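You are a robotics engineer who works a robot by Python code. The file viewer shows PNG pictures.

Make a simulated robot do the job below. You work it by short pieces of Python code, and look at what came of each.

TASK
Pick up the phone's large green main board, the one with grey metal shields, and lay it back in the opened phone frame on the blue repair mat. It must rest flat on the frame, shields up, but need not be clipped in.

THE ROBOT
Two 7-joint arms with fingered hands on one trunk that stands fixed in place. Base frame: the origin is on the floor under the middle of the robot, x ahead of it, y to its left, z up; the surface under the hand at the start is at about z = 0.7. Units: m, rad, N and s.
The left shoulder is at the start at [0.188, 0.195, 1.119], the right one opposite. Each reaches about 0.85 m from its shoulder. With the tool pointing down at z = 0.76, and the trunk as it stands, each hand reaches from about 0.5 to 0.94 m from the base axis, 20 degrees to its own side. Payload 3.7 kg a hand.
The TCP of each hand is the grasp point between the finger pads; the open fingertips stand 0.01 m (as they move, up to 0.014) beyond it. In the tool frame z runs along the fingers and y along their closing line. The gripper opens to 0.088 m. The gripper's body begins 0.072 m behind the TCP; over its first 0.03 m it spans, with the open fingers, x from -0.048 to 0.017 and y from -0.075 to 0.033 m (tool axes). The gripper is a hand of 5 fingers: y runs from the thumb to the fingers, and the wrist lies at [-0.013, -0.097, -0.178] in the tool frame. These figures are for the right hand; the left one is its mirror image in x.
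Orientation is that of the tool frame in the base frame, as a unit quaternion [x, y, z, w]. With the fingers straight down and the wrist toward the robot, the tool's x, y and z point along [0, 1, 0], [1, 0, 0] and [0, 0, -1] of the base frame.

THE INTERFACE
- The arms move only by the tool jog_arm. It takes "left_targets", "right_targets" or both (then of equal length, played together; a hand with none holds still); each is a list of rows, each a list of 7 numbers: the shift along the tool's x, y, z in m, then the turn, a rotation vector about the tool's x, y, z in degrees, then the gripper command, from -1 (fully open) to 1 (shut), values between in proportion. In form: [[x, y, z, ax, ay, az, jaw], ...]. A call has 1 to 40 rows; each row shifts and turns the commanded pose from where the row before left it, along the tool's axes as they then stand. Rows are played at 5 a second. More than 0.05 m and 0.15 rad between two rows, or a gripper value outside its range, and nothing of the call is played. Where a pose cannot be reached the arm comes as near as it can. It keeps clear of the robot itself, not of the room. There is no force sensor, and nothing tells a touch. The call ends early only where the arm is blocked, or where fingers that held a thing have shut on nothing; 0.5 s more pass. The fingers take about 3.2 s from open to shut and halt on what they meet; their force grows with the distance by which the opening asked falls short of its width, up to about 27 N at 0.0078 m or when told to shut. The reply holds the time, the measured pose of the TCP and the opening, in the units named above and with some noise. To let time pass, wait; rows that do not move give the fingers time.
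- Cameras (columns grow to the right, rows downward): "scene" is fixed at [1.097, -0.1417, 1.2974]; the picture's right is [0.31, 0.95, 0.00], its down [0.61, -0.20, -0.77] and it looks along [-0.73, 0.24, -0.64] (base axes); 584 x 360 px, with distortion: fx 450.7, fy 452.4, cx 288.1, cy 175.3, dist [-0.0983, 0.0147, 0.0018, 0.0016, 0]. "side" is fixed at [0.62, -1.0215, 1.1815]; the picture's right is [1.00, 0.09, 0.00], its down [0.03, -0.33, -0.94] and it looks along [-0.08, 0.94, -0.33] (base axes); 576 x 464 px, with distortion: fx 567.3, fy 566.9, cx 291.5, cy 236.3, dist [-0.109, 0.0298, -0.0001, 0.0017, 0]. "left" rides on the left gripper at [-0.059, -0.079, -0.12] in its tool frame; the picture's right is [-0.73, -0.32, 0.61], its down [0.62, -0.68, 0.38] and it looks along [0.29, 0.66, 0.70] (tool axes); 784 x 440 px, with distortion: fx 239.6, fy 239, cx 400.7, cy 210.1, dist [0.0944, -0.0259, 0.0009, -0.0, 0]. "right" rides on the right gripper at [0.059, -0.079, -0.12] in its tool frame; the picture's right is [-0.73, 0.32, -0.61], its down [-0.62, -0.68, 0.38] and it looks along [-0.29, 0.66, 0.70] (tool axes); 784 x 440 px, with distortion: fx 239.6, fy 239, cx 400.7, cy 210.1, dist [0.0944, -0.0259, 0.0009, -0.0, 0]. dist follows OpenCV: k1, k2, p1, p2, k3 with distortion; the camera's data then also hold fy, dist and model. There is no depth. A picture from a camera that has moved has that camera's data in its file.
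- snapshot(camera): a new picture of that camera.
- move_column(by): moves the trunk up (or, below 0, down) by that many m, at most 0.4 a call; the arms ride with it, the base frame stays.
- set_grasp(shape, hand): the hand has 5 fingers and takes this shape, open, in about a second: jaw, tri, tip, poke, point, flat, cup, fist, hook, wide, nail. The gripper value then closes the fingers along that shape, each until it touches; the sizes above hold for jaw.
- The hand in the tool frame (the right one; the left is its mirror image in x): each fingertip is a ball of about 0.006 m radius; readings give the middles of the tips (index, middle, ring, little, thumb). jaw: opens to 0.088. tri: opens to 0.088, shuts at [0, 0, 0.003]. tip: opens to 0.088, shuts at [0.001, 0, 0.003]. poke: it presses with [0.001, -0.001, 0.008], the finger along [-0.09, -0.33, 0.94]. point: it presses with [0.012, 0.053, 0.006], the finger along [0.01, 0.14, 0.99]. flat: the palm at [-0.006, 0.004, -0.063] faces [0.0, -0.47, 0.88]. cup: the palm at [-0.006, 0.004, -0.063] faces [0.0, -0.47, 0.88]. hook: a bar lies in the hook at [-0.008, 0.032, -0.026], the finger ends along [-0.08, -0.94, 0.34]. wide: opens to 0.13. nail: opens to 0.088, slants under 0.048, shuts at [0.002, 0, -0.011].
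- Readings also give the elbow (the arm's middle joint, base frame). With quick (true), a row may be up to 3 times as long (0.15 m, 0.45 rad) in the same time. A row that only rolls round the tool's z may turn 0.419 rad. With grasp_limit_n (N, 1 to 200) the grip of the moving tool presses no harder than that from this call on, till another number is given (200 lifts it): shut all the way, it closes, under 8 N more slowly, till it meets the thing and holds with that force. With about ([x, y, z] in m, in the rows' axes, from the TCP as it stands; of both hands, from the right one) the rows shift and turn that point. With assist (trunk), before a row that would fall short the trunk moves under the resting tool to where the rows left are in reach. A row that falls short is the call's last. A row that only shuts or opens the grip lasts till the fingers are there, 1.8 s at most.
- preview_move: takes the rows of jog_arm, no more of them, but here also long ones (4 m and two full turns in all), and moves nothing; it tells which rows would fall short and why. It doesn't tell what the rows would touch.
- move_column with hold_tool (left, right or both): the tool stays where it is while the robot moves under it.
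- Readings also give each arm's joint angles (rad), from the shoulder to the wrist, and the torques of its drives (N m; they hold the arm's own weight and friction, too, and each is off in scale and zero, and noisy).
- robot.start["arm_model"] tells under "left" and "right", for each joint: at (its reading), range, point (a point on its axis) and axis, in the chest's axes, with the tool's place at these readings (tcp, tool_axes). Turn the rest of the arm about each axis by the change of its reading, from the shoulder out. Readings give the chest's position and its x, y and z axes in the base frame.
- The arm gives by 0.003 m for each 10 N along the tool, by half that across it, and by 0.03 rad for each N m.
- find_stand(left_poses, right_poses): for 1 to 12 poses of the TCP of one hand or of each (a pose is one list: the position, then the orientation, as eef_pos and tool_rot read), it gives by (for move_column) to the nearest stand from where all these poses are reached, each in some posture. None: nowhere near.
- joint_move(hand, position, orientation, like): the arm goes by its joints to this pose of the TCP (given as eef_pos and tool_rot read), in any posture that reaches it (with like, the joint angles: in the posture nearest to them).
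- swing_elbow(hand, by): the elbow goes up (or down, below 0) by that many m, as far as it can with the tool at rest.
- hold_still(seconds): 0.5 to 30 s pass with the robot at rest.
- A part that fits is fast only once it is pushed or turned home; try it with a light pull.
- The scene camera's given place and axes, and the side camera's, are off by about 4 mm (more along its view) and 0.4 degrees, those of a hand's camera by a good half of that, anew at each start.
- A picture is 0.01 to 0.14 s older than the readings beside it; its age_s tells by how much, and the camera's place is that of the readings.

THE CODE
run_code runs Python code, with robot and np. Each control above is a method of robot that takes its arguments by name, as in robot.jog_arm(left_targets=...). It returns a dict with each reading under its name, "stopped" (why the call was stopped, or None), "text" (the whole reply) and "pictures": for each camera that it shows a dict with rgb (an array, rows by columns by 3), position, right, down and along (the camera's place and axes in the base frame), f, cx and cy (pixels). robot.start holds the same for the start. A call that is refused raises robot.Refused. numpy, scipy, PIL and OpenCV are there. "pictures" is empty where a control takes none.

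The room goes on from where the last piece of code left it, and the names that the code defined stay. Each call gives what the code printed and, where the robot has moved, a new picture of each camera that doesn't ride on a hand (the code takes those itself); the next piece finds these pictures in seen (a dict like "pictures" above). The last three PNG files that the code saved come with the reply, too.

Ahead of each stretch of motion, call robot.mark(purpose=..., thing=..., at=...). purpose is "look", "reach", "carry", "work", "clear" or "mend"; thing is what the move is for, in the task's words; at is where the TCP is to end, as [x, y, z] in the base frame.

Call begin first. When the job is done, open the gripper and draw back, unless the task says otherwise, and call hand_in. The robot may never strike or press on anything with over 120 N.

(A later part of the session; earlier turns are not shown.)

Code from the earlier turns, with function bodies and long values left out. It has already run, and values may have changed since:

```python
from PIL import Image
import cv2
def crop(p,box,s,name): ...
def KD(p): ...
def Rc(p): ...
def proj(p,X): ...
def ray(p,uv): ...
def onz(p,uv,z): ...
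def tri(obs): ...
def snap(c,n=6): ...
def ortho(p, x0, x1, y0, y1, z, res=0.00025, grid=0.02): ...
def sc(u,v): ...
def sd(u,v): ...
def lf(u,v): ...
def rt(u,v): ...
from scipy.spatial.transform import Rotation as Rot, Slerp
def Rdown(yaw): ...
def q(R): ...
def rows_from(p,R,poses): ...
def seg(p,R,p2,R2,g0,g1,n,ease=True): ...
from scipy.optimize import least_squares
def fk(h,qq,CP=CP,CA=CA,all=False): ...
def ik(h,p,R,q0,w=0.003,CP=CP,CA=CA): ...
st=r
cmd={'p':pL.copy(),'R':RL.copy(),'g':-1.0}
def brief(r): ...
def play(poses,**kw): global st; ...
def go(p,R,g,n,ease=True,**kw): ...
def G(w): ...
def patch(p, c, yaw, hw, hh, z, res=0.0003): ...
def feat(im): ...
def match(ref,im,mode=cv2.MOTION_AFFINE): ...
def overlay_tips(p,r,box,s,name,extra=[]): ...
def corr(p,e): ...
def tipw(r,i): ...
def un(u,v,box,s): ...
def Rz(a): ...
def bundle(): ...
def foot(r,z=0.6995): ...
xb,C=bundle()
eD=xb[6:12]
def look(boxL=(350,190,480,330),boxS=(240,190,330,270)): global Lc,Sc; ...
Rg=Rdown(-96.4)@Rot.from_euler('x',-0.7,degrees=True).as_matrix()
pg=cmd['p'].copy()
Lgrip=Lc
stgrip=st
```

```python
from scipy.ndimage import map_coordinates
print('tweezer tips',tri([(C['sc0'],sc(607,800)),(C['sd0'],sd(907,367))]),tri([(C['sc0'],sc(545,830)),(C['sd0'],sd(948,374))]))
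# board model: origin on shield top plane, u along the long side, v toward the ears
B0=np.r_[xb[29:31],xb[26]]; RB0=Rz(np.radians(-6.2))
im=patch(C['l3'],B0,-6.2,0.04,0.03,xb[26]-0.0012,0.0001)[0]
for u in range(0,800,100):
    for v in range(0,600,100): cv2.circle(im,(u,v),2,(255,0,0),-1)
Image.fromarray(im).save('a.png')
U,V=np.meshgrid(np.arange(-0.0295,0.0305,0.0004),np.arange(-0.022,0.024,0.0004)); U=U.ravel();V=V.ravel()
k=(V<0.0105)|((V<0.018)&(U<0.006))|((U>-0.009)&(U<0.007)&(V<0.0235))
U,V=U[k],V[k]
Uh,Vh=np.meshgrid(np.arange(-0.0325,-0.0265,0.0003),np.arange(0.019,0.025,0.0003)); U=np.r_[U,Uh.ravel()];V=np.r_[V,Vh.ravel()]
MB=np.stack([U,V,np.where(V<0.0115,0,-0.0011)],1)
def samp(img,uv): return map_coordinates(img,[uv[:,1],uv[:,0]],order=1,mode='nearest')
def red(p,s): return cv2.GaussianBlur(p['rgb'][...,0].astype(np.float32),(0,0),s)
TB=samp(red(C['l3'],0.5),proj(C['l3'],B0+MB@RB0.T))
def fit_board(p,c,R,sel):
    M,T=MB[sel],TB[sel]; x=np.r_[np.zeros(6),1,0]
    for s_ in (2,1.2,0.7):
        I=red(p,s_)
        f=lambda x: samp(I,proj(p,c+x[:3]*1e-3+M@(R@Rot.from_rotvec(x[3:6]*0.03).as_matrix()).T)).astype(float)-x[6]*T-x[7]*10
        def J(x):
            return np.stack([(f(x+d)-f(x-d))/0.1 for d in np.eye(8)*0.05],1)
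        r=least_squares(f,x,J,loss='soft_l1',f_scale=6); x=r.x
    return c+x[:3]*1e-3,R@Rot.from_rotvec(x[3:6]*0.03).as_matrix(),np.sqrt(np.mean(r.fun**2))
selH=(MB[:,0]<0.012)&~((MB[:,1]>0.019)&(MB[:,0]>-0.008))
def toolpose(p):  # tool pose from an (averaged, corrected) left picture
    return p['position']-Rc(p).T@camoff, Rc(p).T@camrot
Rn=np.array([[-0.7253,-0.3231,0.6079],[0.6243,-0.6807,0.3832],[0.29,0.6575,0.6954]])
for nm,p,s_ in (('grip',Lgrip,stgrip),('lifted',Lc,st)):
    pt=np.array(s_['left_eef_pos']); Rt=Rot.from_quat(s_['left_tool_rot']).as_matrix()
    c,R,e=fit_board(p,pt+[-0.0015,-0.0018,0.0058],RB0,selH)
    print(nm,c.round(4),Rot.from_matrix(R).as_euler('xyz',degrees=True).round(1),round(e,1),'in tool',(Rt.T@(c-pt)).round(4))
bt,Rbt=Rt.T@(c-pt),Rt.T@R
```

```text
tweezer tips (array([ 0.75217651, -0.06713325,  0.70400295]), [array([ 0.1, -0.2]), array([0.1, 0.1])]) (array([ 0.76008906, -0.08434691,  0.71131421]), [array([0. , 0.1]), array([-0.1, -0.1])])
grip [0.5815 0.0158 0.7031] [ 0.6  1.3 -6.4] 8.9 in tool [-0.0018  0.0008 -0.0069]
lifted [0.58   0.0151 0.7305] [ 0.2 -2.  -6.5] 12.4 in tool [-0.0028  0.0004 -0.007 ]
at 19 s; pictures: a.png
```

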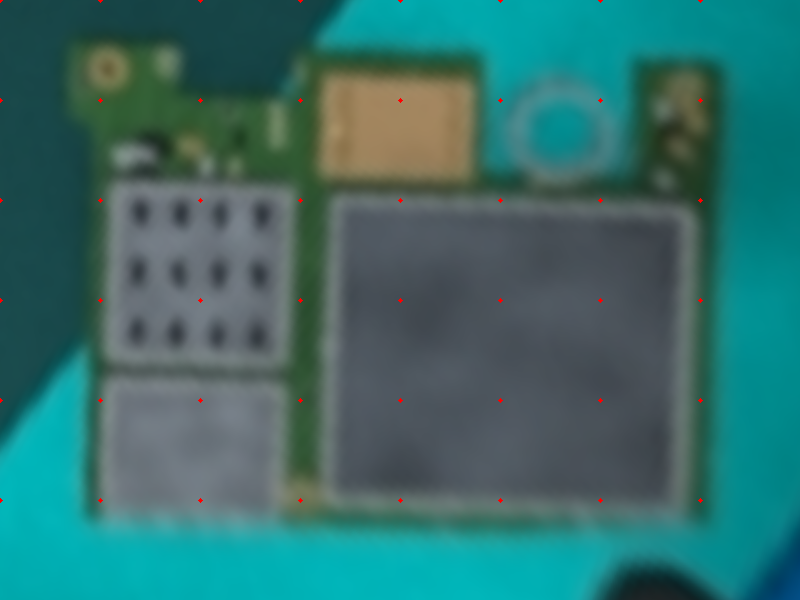

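```python
F0=xb[32:35].copy(); RF=Rz(xb[35])
def place_pose(F0,RF,u=-0.0012,v=0.0472):
    cb=F0+RF@np.array([u,v,0]); yawb=np.degrees(np.arctan2(RF[1,0],RF[0,0]))+1.5
    return cb,yawb
cb,yawb=place_pose(F0,RF); print(cb,yawb)
Rp=Rz(np.radians(yawb+6.5))@Rg
off=np.array(st['left_eef_pos'])-cmd['p']
pp=cb-Rp@np.array([-0.0024,0.0005,-0.007])-off; pp[2]=0.7165; print(pp)
path=seg(cmd['p'],cmd['R'],pp,Rp,1,1,14)
path=[(p+[0,0,0.010*np.sin(np.pi*(i+1)/14)],R,g) for i,(p,R,g) in enumerate(path)]
pv=robot.preview_move(left_targets=rows_from(cmd['p'],cmd['R'],path))['text']; print(pv)
if pv.startswith('every'):
    robot.mark(purpose='carry',thing='green main board',at=[float(pp[0]),float(pp[1]),0.705])
    play(path); look((340,170,490,330),(220,255,320,345))
    Dc=corr(snap('side'),eD); crop(Dc,(330,260,430,345),9,'a.png')
```

```text
[ 0.71497063 -0.0437642   0.70516484] -30.550708137450613
[ 0.71744962 -0.04412323  0.7165    ]
every row is in reach
left fingertips at the last pose, as now bent (base frame): [[0.703, -0.067, 0.728], [0.725, -0.045, 0.765], [0.738, -0.05, 0.77], [0.747, -0.055, 0.775], [0.73, -0.02, 0.727]]
stopped None t 21.8 p [ 0.7158 -0.0442  0.7154] cmd [ 0.7174 -0.0441  0.7165] roterr [ 0.25 -0.35  0.15] gap 0.0417
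  tips [-0.0006  0.027  -0.0111] [-0.0015 -0.0268 -0.0113] world [ 0.7016 -0.0671  0.7267] [ 0.7283 -0.0203  0.7265]
  q [1.789, 0.182, -0.911, 1.262, 1.459, -1.616, -1.225] tau [16.66, -0.24, 4.61, 5.35, 0.44, -0.06, -0.12] elbow [0.5442, 0.2347, 0.8392] right [0.5552, -0.234, 0.7671] chest [0.2488, -0.0002, 1.0253]
at 22 s; pictures: scene, side, b.png, c.png, a.png
```

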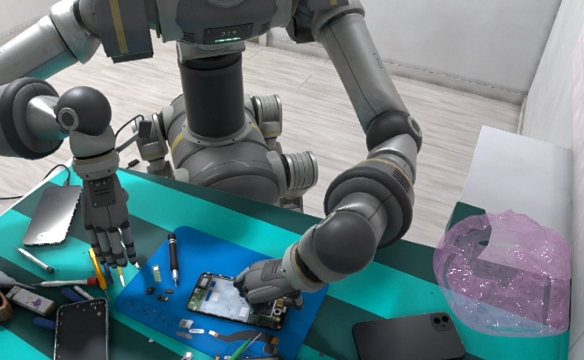

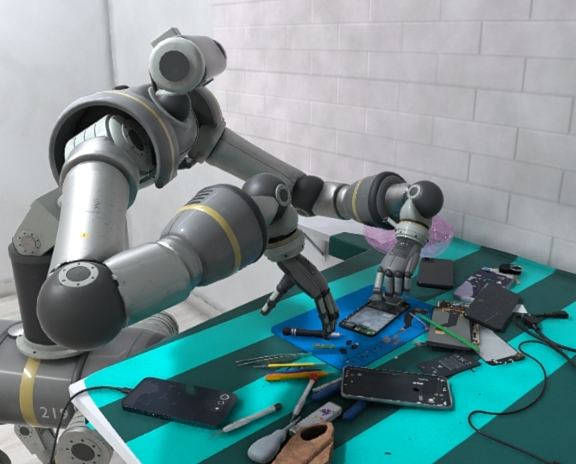

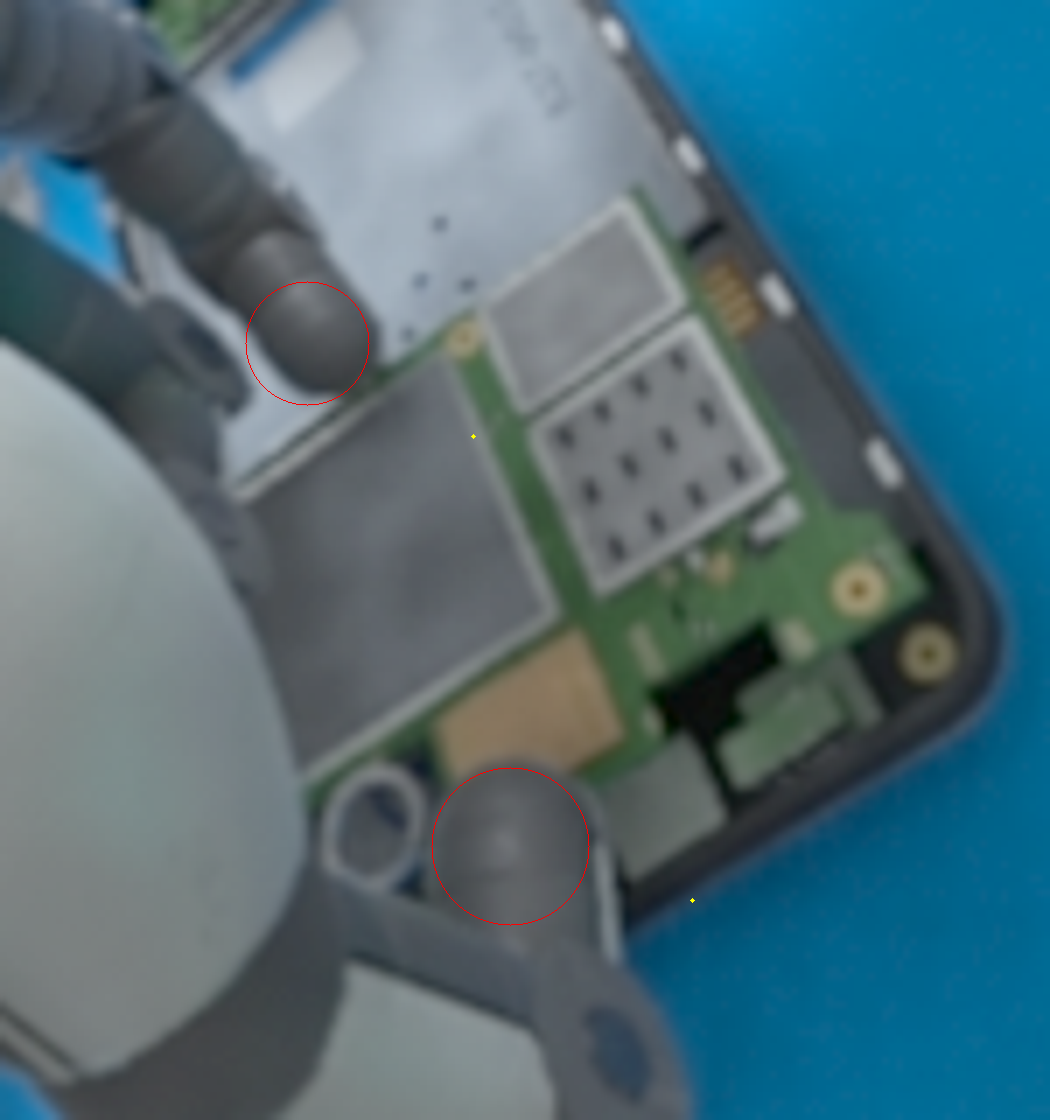

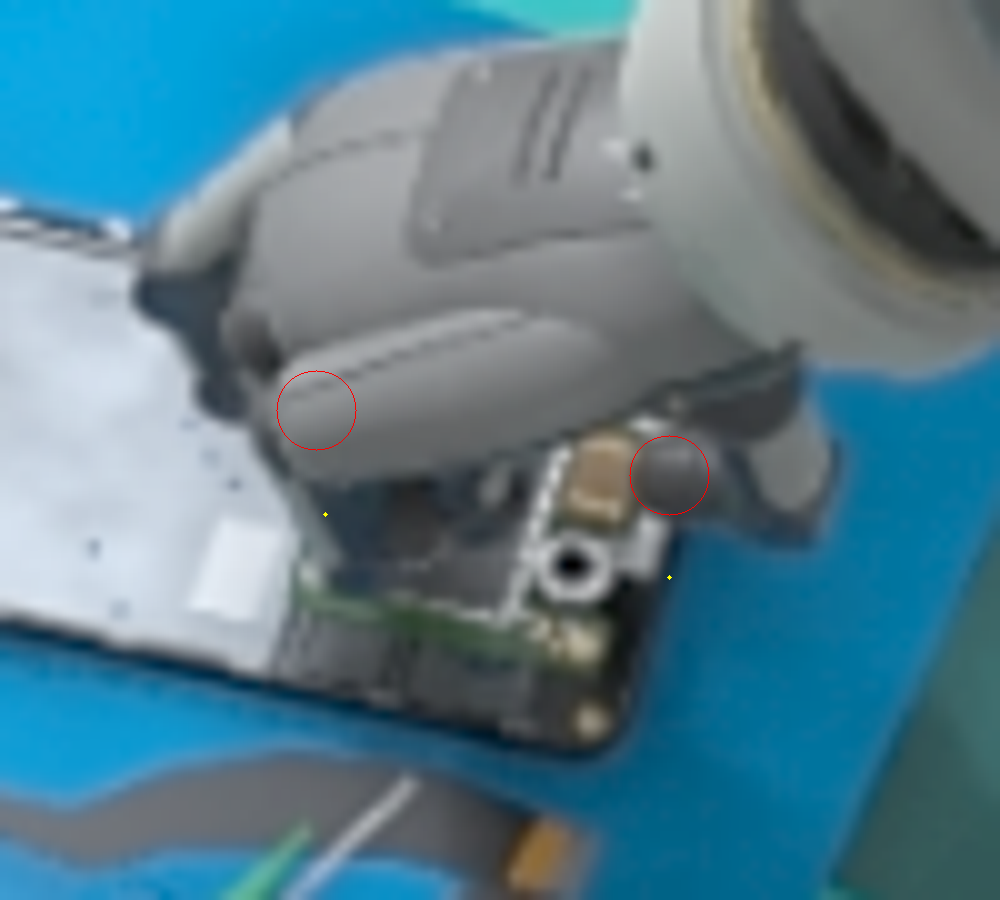

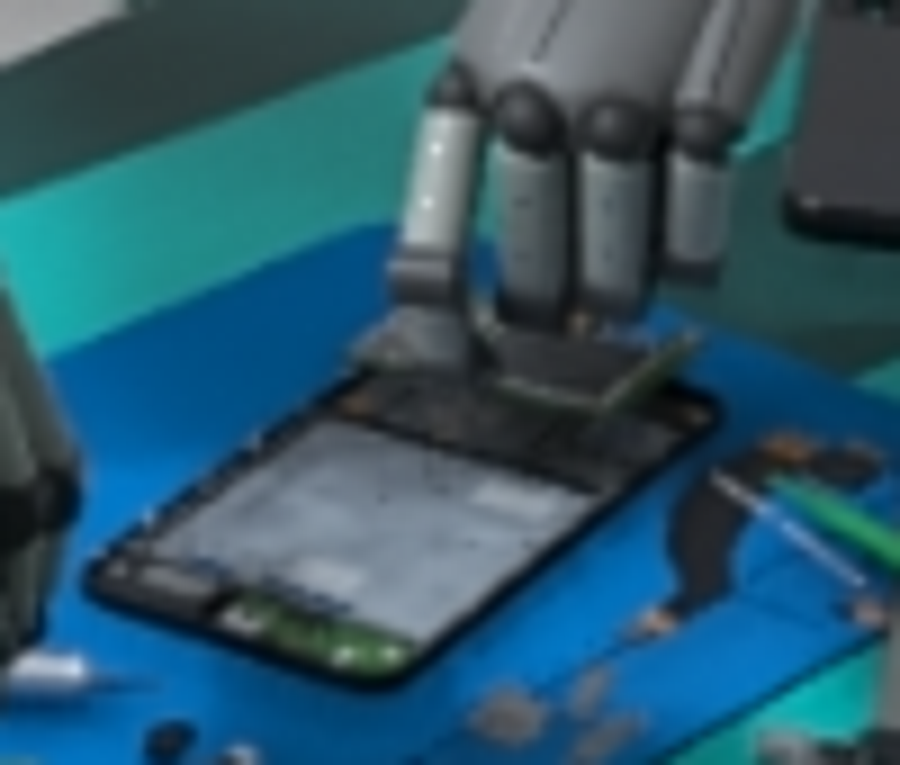

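```python
OUT=np.array([(70,43),(180,45),(180,95),(290,98),(295,50),(482,55),(482,175),(633,175),(635,58),(722,60),(710,528),(87,522),(92,122),(70,118)],float)
OUT=np.stack([(OUT[:,0]-400)*1e-4,(300-OUT[:,1])*1e-4,np.full(len(OUT),-0.0012)],1)
HOLES=np.array([[-0.0293,0.0232,-0.0012],[0.0285,0.0215,-0.0012]])
def check(zs=(0.7075,)):
    pt=np.array(st['left_eef_pos']); Rt=Rot.from_quat(st['left_tool_rot']).as_matrix()
    c,R,e=fit_board(Lc,pt+Rt@bt,Rt@Rbt,selH)
    print(c.round(4),Rot.from_matrix(R).as_euler('xyz',degrees=True).round(1),round(e,1),'in tool',(Rt.T@(c-pt)).round(4),'in frame',(RF.T@(c-F0)).round(4))
    cc=F0+RF@[0,0.045,0]; ims=[]
    for z in zs:
        row=[]
        for p in (Lc,Sc):
            im=patch(p,cc,np.degrees(xb[35]),0.045,0.04,z,0.000125)[0]; im=(255*(im/255.)**0.6).astype(np.uint8)
            def px(X): l=(X-cc)@RF; return np.stack([(l[:,0]+0.045)/0.000125,(0.04-l[:,1])/0.000125],1).round().astype(np.int32)
            cv2.polylines(im,[px(c+OUT@R.T)],True,(255,0,0),1)
            for h in px(c+HOLES@R.T): cv2.circle(im,tuple(int(v) for v in h),12,(255,0,0),1)
            row.append(im)
        ims.append(np.hstack(row))
    Image.fromarray(np.vstack(ims)).save('a.png'); return c,R
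c,R=check((0.7075,))
print('boss L',tri([(Lc,un(928,653,(340,170),7)),(C['sc0'],sc(771,568)),(C['r0'],rt(848,175)),(C['l0'],lf(120,513))]))
print('block2',tri([(Lc,un(660,812,(340,170),7)),(C['sc0'],sc(737,655)),(C['r0'],rt(937,177)),(C['sd0'],sd(785,291))]))
print('pad',tri([(Lc,un(731,300,(340,170),7)),(C['sc0'],sc(621,531)),(C['r0'],rt(889,270)),(C['sd0'],sd(625,316))]))
print('ring',tri([(Lc,un(372,830,(340,170),7)),(Sc,un(573,566,(220,255),10))]), c+R@[0.016,0.017,-0.001])
```

```text
[ 0.716  -0.0467  0.712 ] [ 27.6 -18.4 -25.8] 11.0 in tool [0.0015 0.002  0.0034] in frame [0.0013 0.0452 0.0069]
boss L (array([ 0.70080241, -0.00896272,  0.70389192]), [array([-0.1,  0.2]), array([-0.2, -0.1]), array([-0.,  0.]), array([-0.2,  0.1])])
block2 (array([ 0.72310272, -0.02438792,  0.70418849]), [array([-0.7, -0.3]), array([ 0.4, -0.3]), array([0.1, 0.1]), array([0.1, 0.2])])
pad (array([ 0.67858026, -0.04231072,  0.70400374]), [array([-0.3, -0.7]), array([0.3, 0.2]), array([0. , 0.1]), array([0., 0.])])
ring (array([ 0.73526242, -0.03726004,  0.72086196]), [array([-0., -0.]), array([ 0., -0.])]) [ 0.73445693 -0.03840626  0.72374546]
at 22 s; pictures: a.png
```

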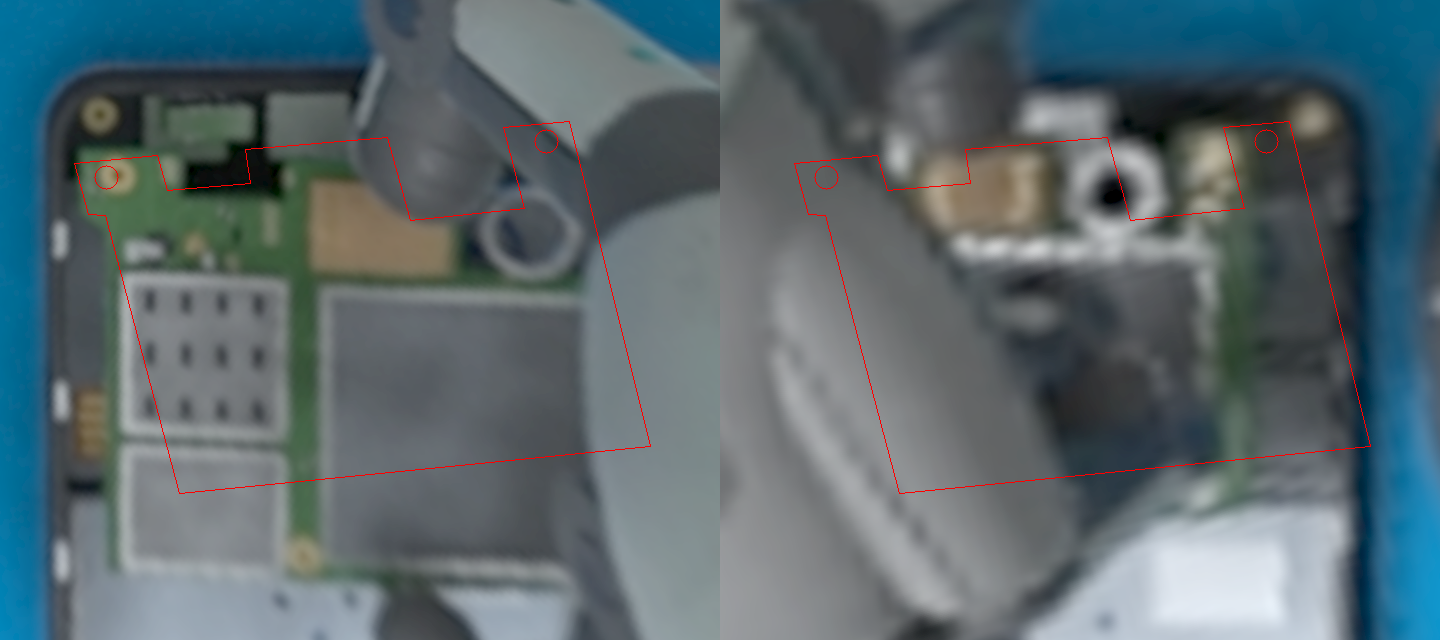

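```python
def mp(u,v,top=False): return np.array([(u-400)*1e-4,(300-v)*1e-4,-0.0012])+(np.array([-0.0005,0.0008,0.0012]) if top else 0)
l=lambda u,v: un(u,v,(340,170),7); s2=lambda u,v: un(u,v,(220,255),10); d2=lambda u,v: un(u,v,(330,260),9)
O=[(Lc,mp(106,68),l(858,589)),(Lc,mp(298,495),l(463,337)),(Lc,mp(560,131),l(372,830)),(Sc,mp(560,131),s2(573,566)),(Lc,mp(140,212,1),l(738,469)),(Lc,mp(258,335,1),l(565,437)),(Lc,mp(137,332,1),l(679,359)),(Lc,mp(262,214,1),l(616,548)),(Lc,mp(330,192,1),l(562,613)),(Sc,mp(710,528),s2(293,603)),(Sc,mp(722,60),s2(603,680)),(Lc,mp(87,522),l(637,181)),(Dc,mp(710,528),d2(604,414)),(Dc,mp(722,60),d2(700,338)),(Dc,mp(87,522),d2(345,360))]
def pnp(O,c0,yaw0):
    f=lambda x: np.concatenate([proj(p,x[:3]+Rot.from_euler('xyz',x[3:]).apply(m))-uv for p,m,uv in O])
    r=least_squares(f,np.r_[c0,0,0,np.radians(yaw0)]); print(r.x[:3].round(4),np.degrees(r.x[3:]).round(1),'rms',np.sqrt(np.mean(r.fun**2)).round(2),'in frame',(RF.T@(r.x[:3]-F0)).round(4))
    return r.x[:3],Rot.from_euler('xyz',r.x[3:]).as_matrix()
c,R=pnp(O,[0.714,-0.044,0.722],-30.5)
def show(c,R,zs):
    cc=F0+RF@[0,0.045,0]; ims=[]
    for z in zs:
        row=[]
        for p in (Lc,Sc):
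            im=patch(p,cc,np.degrees(xb[35]),0.045,0.04,z,0.000125)[0]; im=(255*(im/255.)**0.5).astype(np.uint8)
            def px(X): l=(X-cc)@RF; return np.stack([(l[:,0]+0.045)/0.000125,(0.04-l[:,1])/0.000125],1).round().astype(np.int32)
            cv2.polylines(im,[px(c+OUT@R.T)],True,(255,0,0),1)
            for h in px(c+HOLES@R.T): cv2.circle(im,tuple(int(v) for v in h),12,(255,0,0),1)
            row.append(im[:560])
        ims.append(np.hstack(row))
    Image.fromarray(np.vstack(ims)).save('a.png')
show(c,R,(0.7065,0.704))
print(c+HOLES@R.T, onz(Sc,s2(592,721),0.704))
```

```text
[ 0.7128 -0.0438  0.721 ] [ -0.4  -3.1 -30.3] rms 0.53 in frame [-0.0031  0.046   0.0159]
[[ 0.69926022 -0.00901805  0.71809124]
 [ 0.74824471 -0.03958474  0.72124208]] [ 0.75065044 -0.03935093  0.704     ]
at 22 s; pictures: a.png
```

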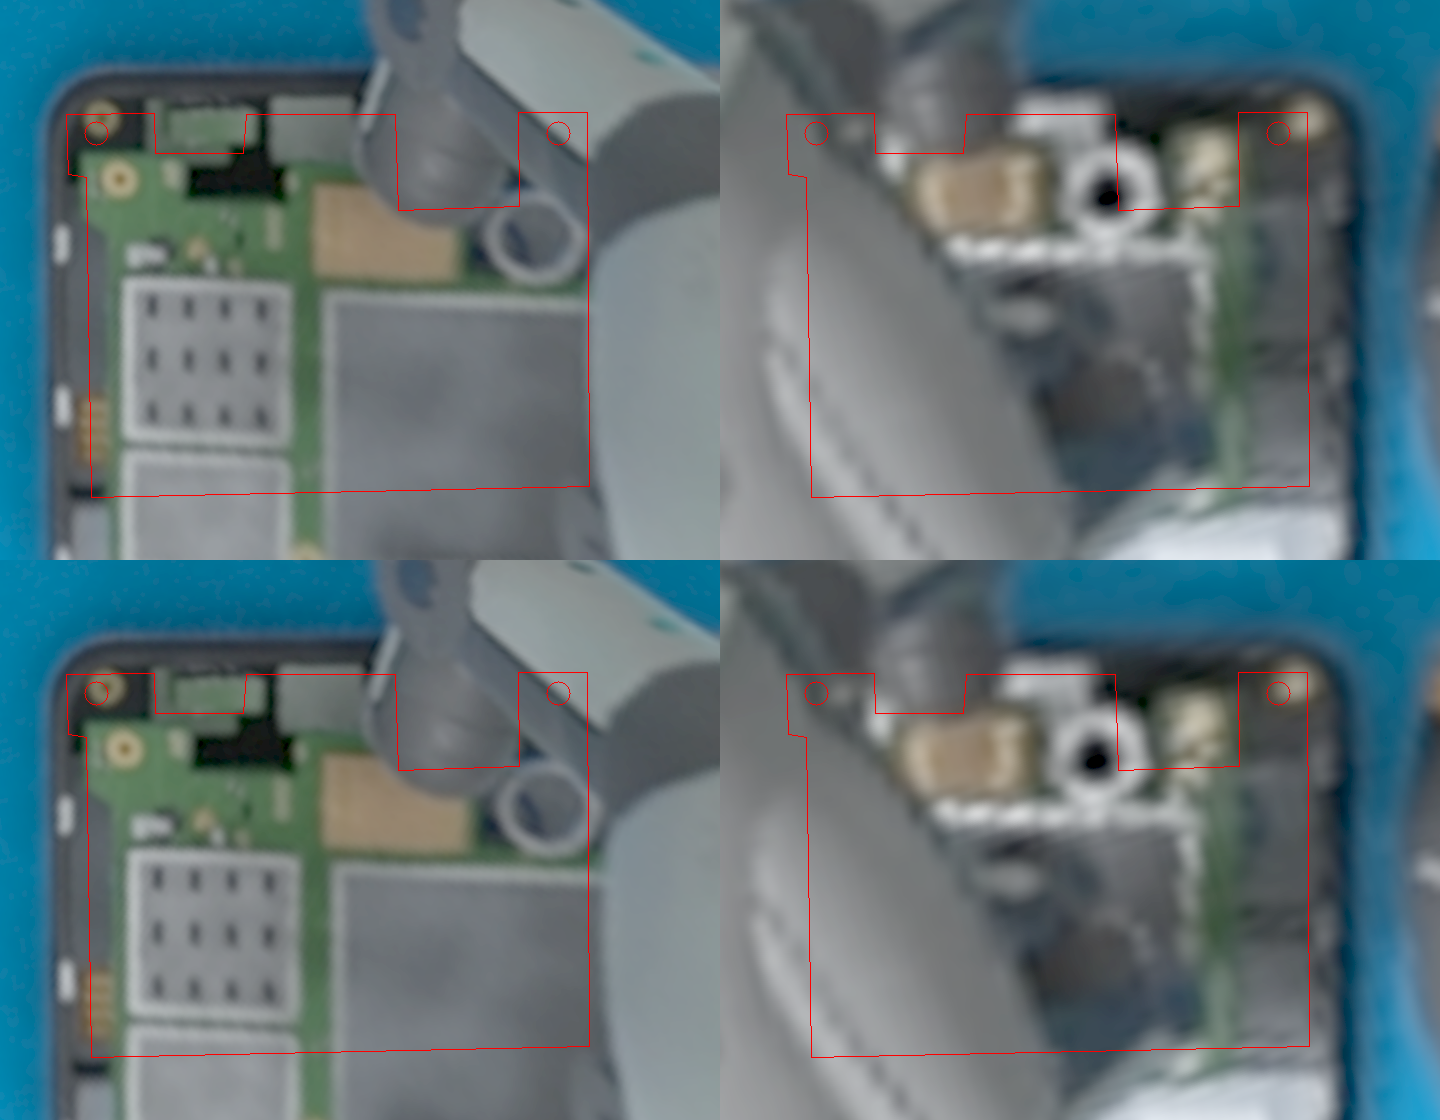

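```python
dR=Rz(np.radians(-0.5))@Rot.from_rotvec(RF[:,1]*np.radians(2.0)).as_matrix()
pt=np.array(st['left_eef_pos'])
dp=RF@[0.0017,0.0013,-0.0105]+(dR@(pt-c)-(pt-c))
go(cmd['p']+dp,dR@cmd['R'],1.0,5)
look((340,170,490,330),(220,255,320,345))
Dc=corr(snap('side'),eD); crop(Dc,(330,260,430,345),9,'a.png')
```

```text
stopped None t 23.1 p [ 0.7196 -0.0429  0.7063] cmd [ 0.7194 -0.0438  0.7059] roterr [-0.08 -0.18  0.05] gap 0.0417
  tips [-0.0006  0.027  -0.0111] [-0.0015 -0.0268 -0.0113] world [ 0.7056 -0.0658  0.7178] [ 0.7326 -0.0193  0.7173]
  q [1.796, 0.157, -0.918, 1.187, 1.464, -1.628, -1.262] tau [16.56, -1.31, 4.54, 4.92, 0.54, 0.02, -0.19] elbow [0.5498, 0.2244, 0.8444] right [0.5551, -0.2339, 0.7672] chest [0.2487, 0.0001, 1.0253]
at 23 s; pictures: scene, side, b.png, c.png, a.png
```

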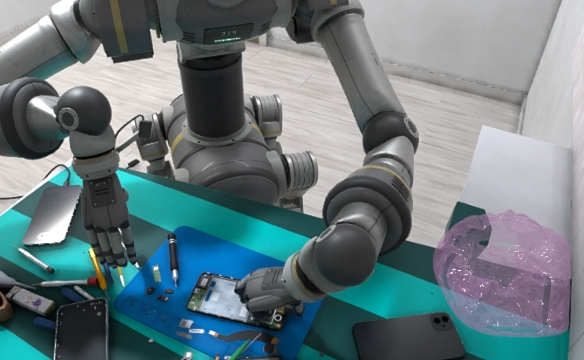

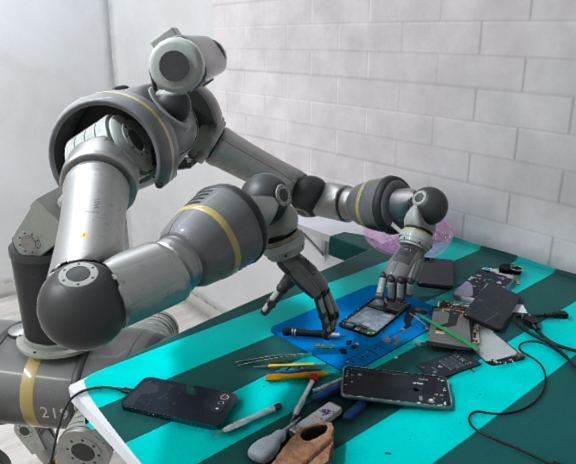

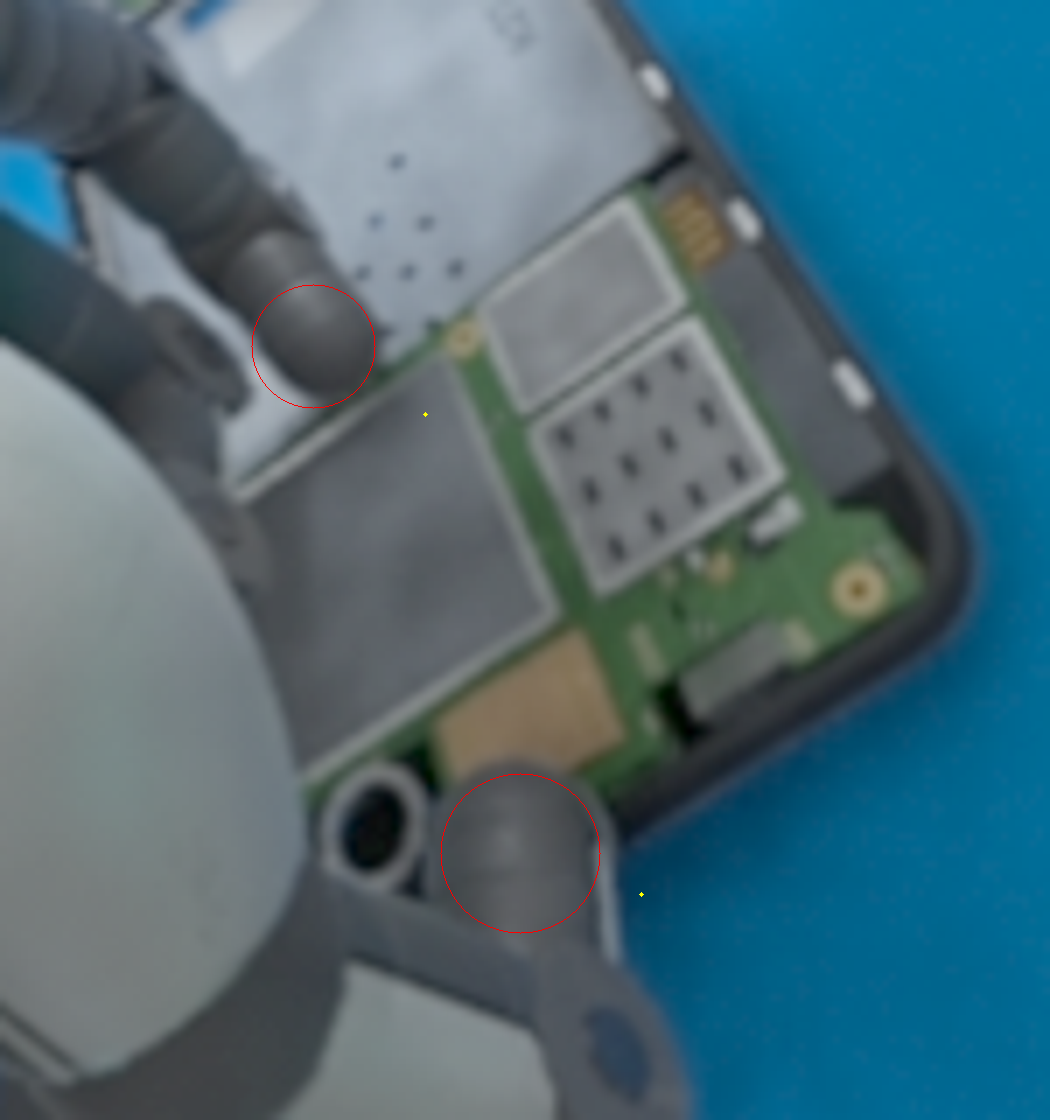

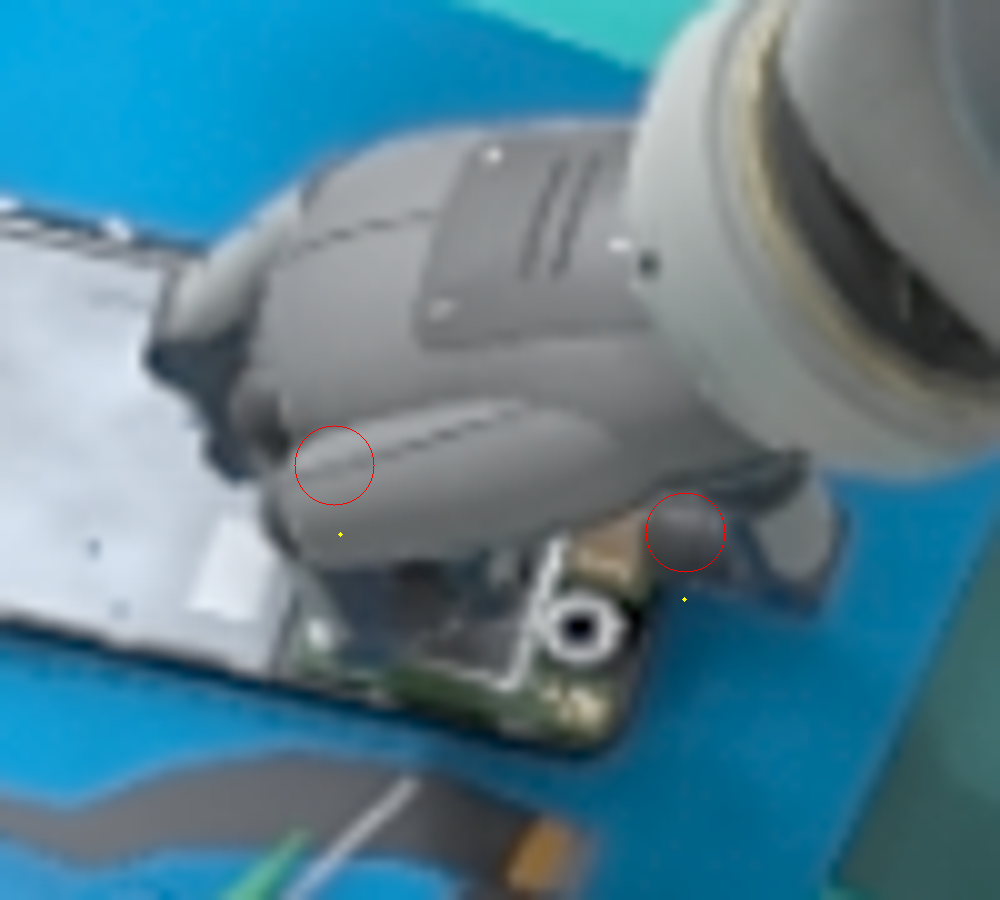

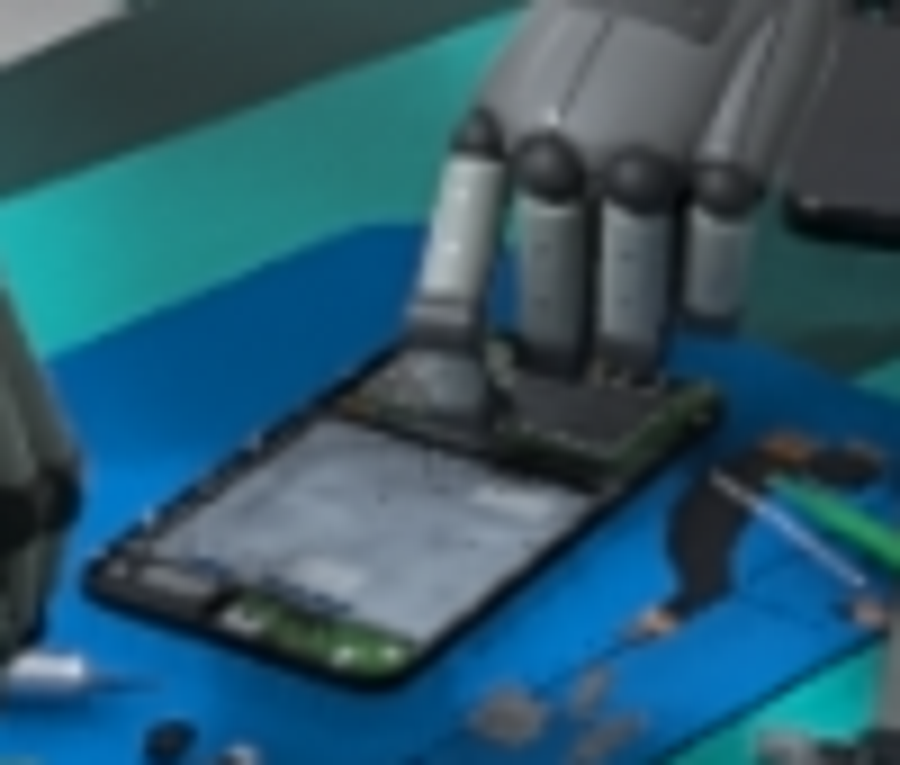

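```python
OL=[(mp(106,68),l(858,589)),(mp(298,495),l(463,337)),(mp(560,131),l(372,830)),(mp(140,212,1),l(738,469)),(mp(258,335,1),l(565,437)),(mp(137,332,1),l(679,359)),(mp(262,214,1),l(616,548)),(mp(330,192,1),l(562,613)),(mp(87,522),l(637,181))]
O=[(Lc,*o) for o in OL]+[(Sc,mp(560,131),s2(581,627)),(Sc,mp(690,212,1),s2(514,685)),(Dc,mp(710,528),d2(622,470)),(Dc,mp(722,60),d2(716,390))]
c,R=pnp(O,[0.714,-0.044,0.712],-30.5)
show(c,R,(0.707,0.704))
```

```text
[ 0.7167 -0.0439  0.7117] [ -0.7  -1.  -31.2] rms 0.41 in frame [0.0003 0.048  0.0065]
at 23 s; pictures: a.png
```

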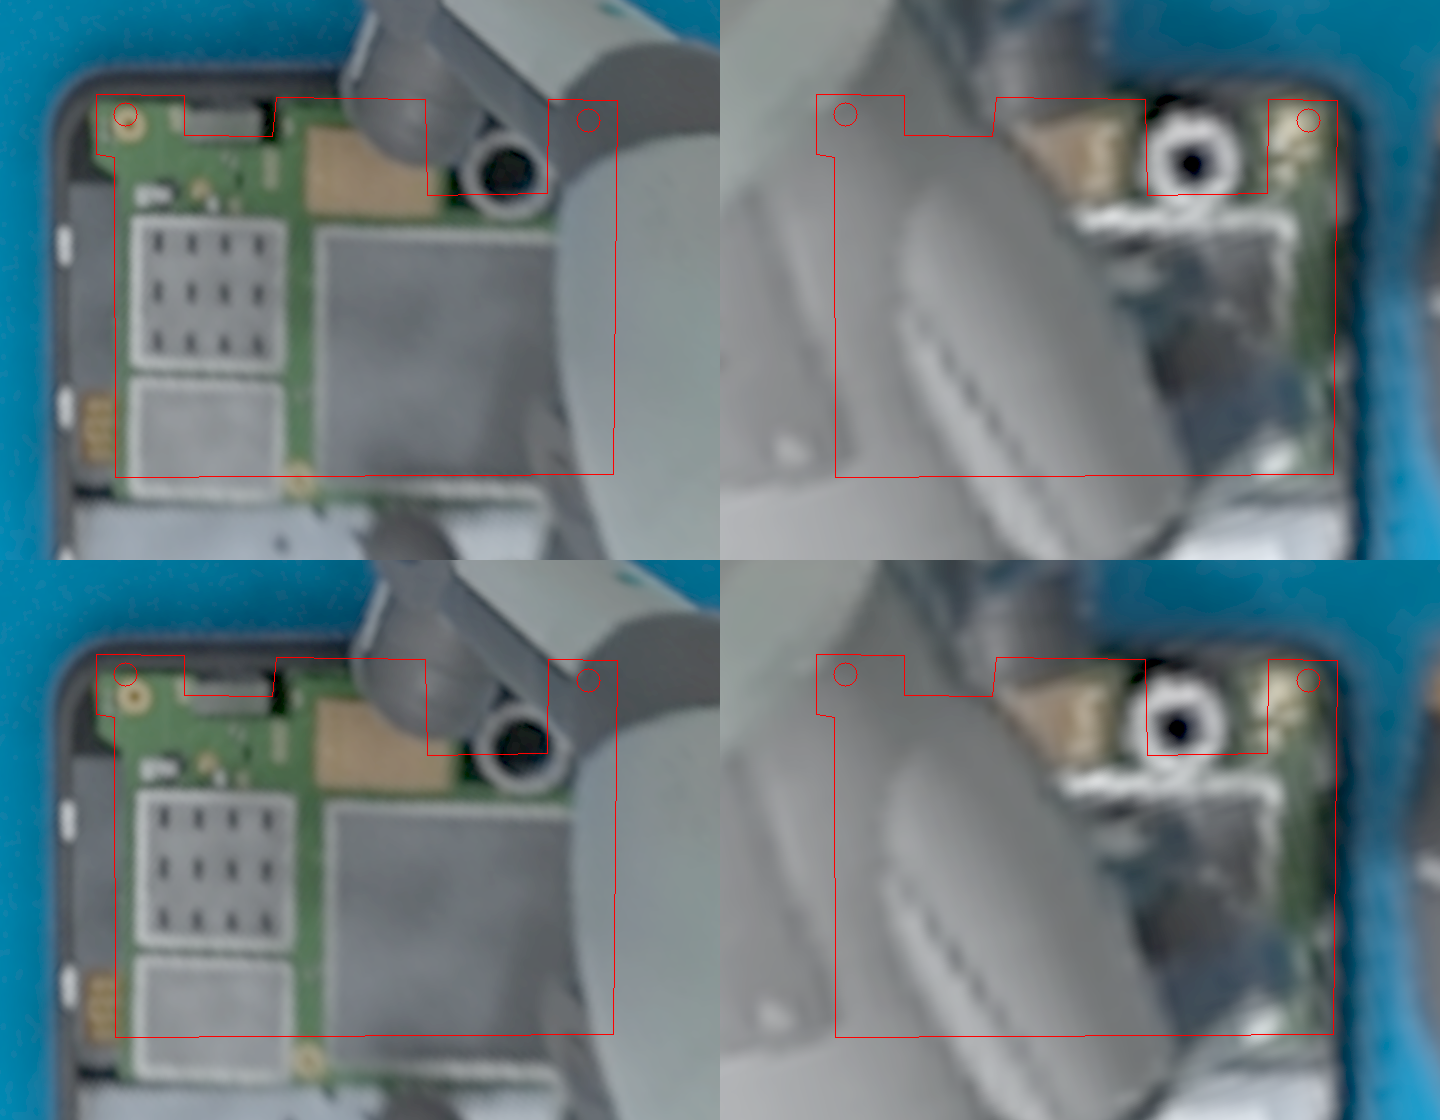

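```python
go(cmd['p']+RF@[-0.0012,-0.0007,-0.0032],cmd['R'],1.0,3)
look((340,170,490,330),(220,255,320,345))
Dc=corr(snap('side'),eD); crop(Dc,(330,260,430,345),9,'a.png')
```

```text
stopped None t 23.8 p [ 0.7189 -0.0436  0.7043] cmd [ 0.718  -0.0438  0.7027] roterr [-0.02  0.04 -0.09] gap 0.0417
  tips [-0.0019  0.0266 -0.0104] [-0.0015 -0.0268 -0.0113] world [ 0.704  -0.0655  0.7151] [ 0.7317 -0.0199  0.7153]
  q [1.792, 0.159, -0.92, 1.19, 1.463, -1.625, -1.264] tau [15.24, -0.43, 3.6, 4.73, 0.39, -0.08, -0.1] elbow [0.5469, 0.2231, 0.8437] right [0.5549, -0.2339, 0.7675] chest [0.2484, 0.0001, 1.0254]
at 24 s; pictures: scene, side, b.png, c.png, a.png
```

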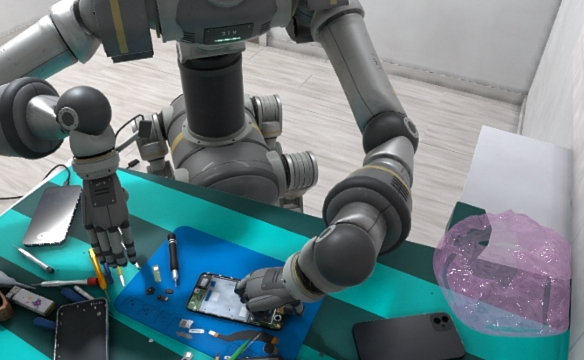

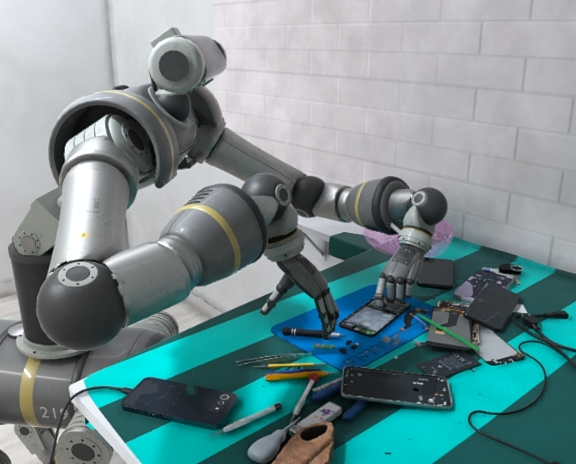

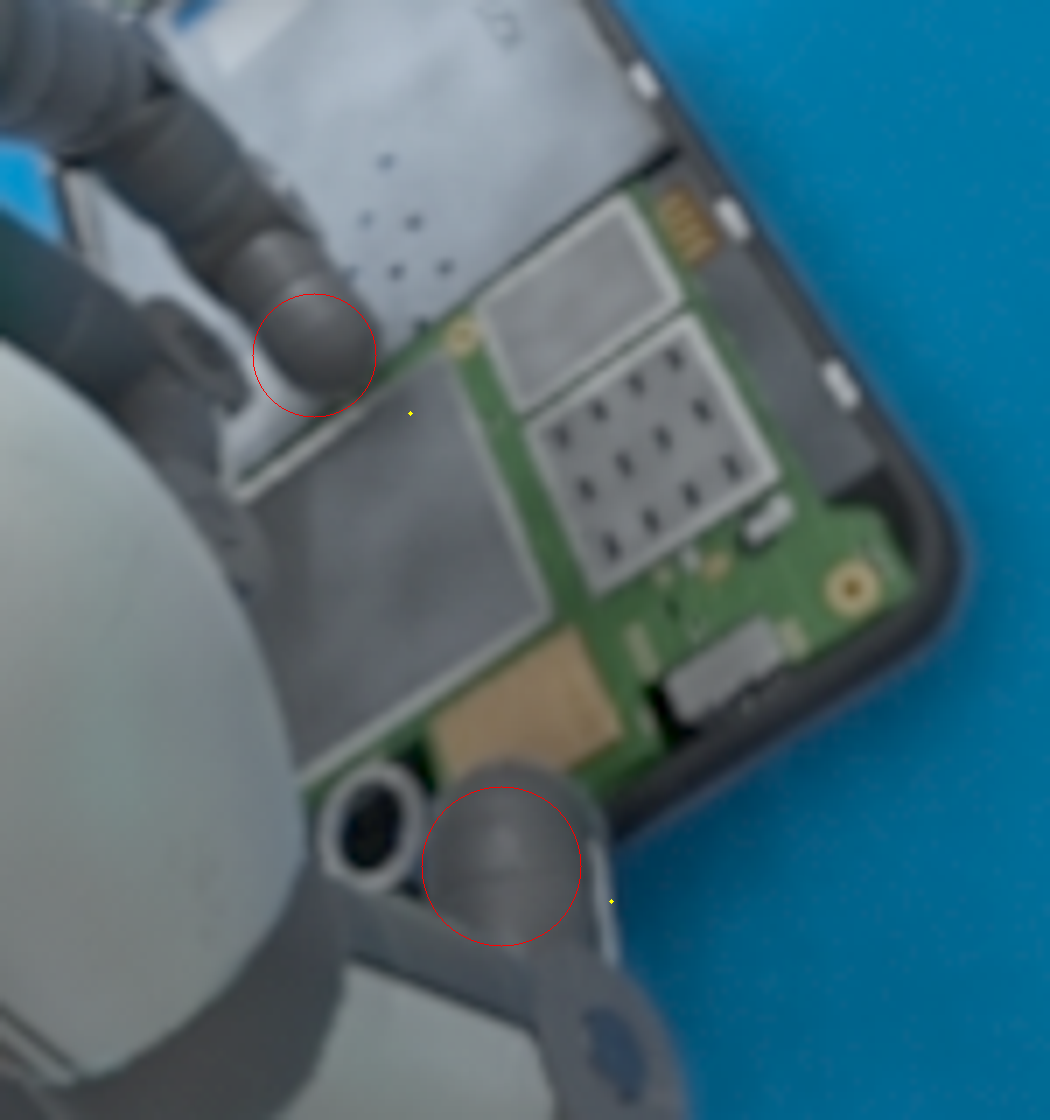

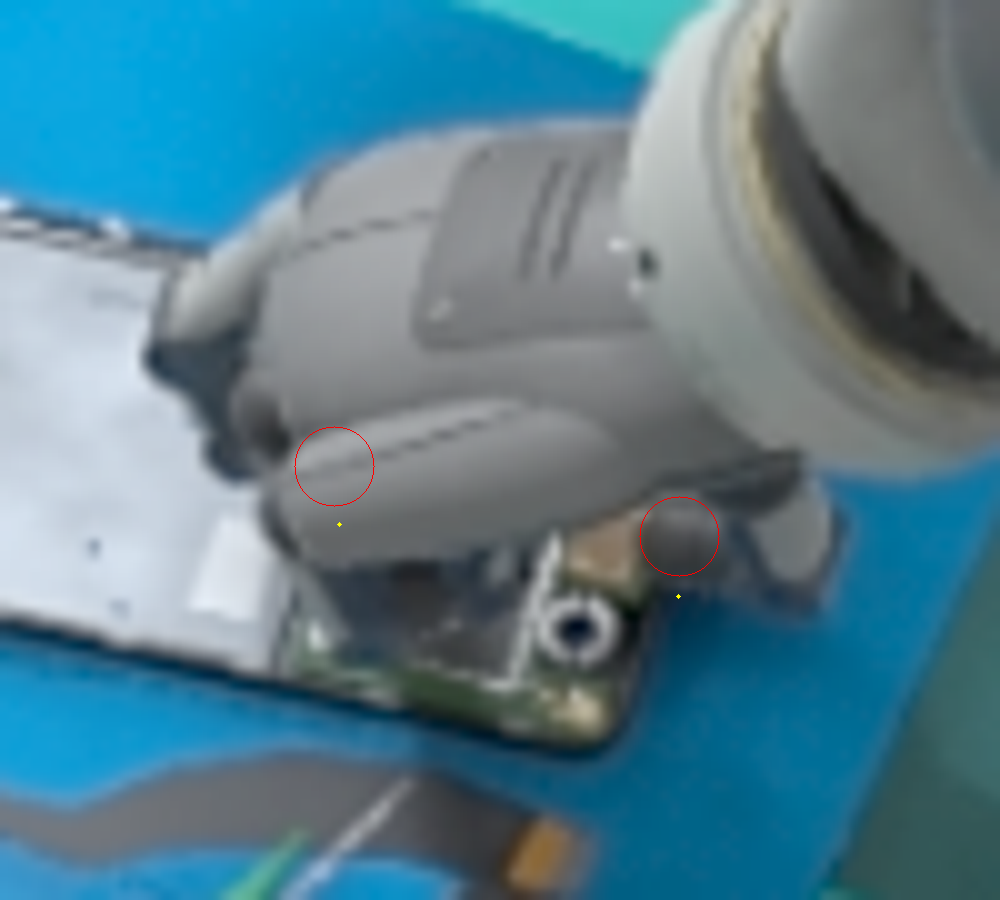

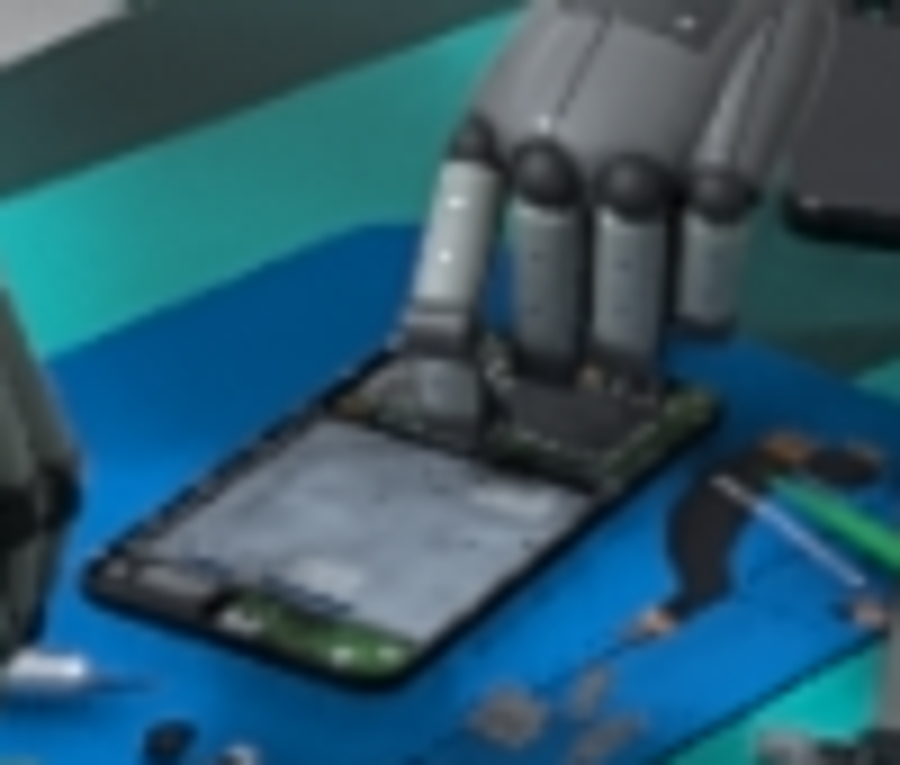

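```python
robot.mark(purpose='clear',thing='green main board',at=[0.69,0.0,0.80])
pr=cmd['p']+[0,0,0.0014]
play([(pr,cmd['R'],1.0),(pr,cmd['R'],G(0.051))])
look((340,170,490,330),(220,255,320,345))
```

```text
stopped None t 25.4 p [ 0.716  -0.0445  0.7059] cmd [ 0.718  -0.0438  0.7041] roterr [0.09 0.01 0.05] gap 0.0509
  tips [-0.001   0.0313 -0.0094] [-0.0004 -0.0309 -0.0099] world [ 0.6994 -0.0709  0.7156] [ 0.7319 -0.0179  0.7155]
  q [1.792, 0.159, -0.92, 1.197, 1.463, -1.627, -1.255] tau [15.25, 0.94, 3.34, 3.74, -0.2, -0.18, -0.17] elbow [0.5469, 0.2231, 0.8437] right [0.5547, -0.234, 0.7673] chest [0.2481, 0.0, 1.0255]
at 26 s; pictures: scene, side, b.png, c.png
```

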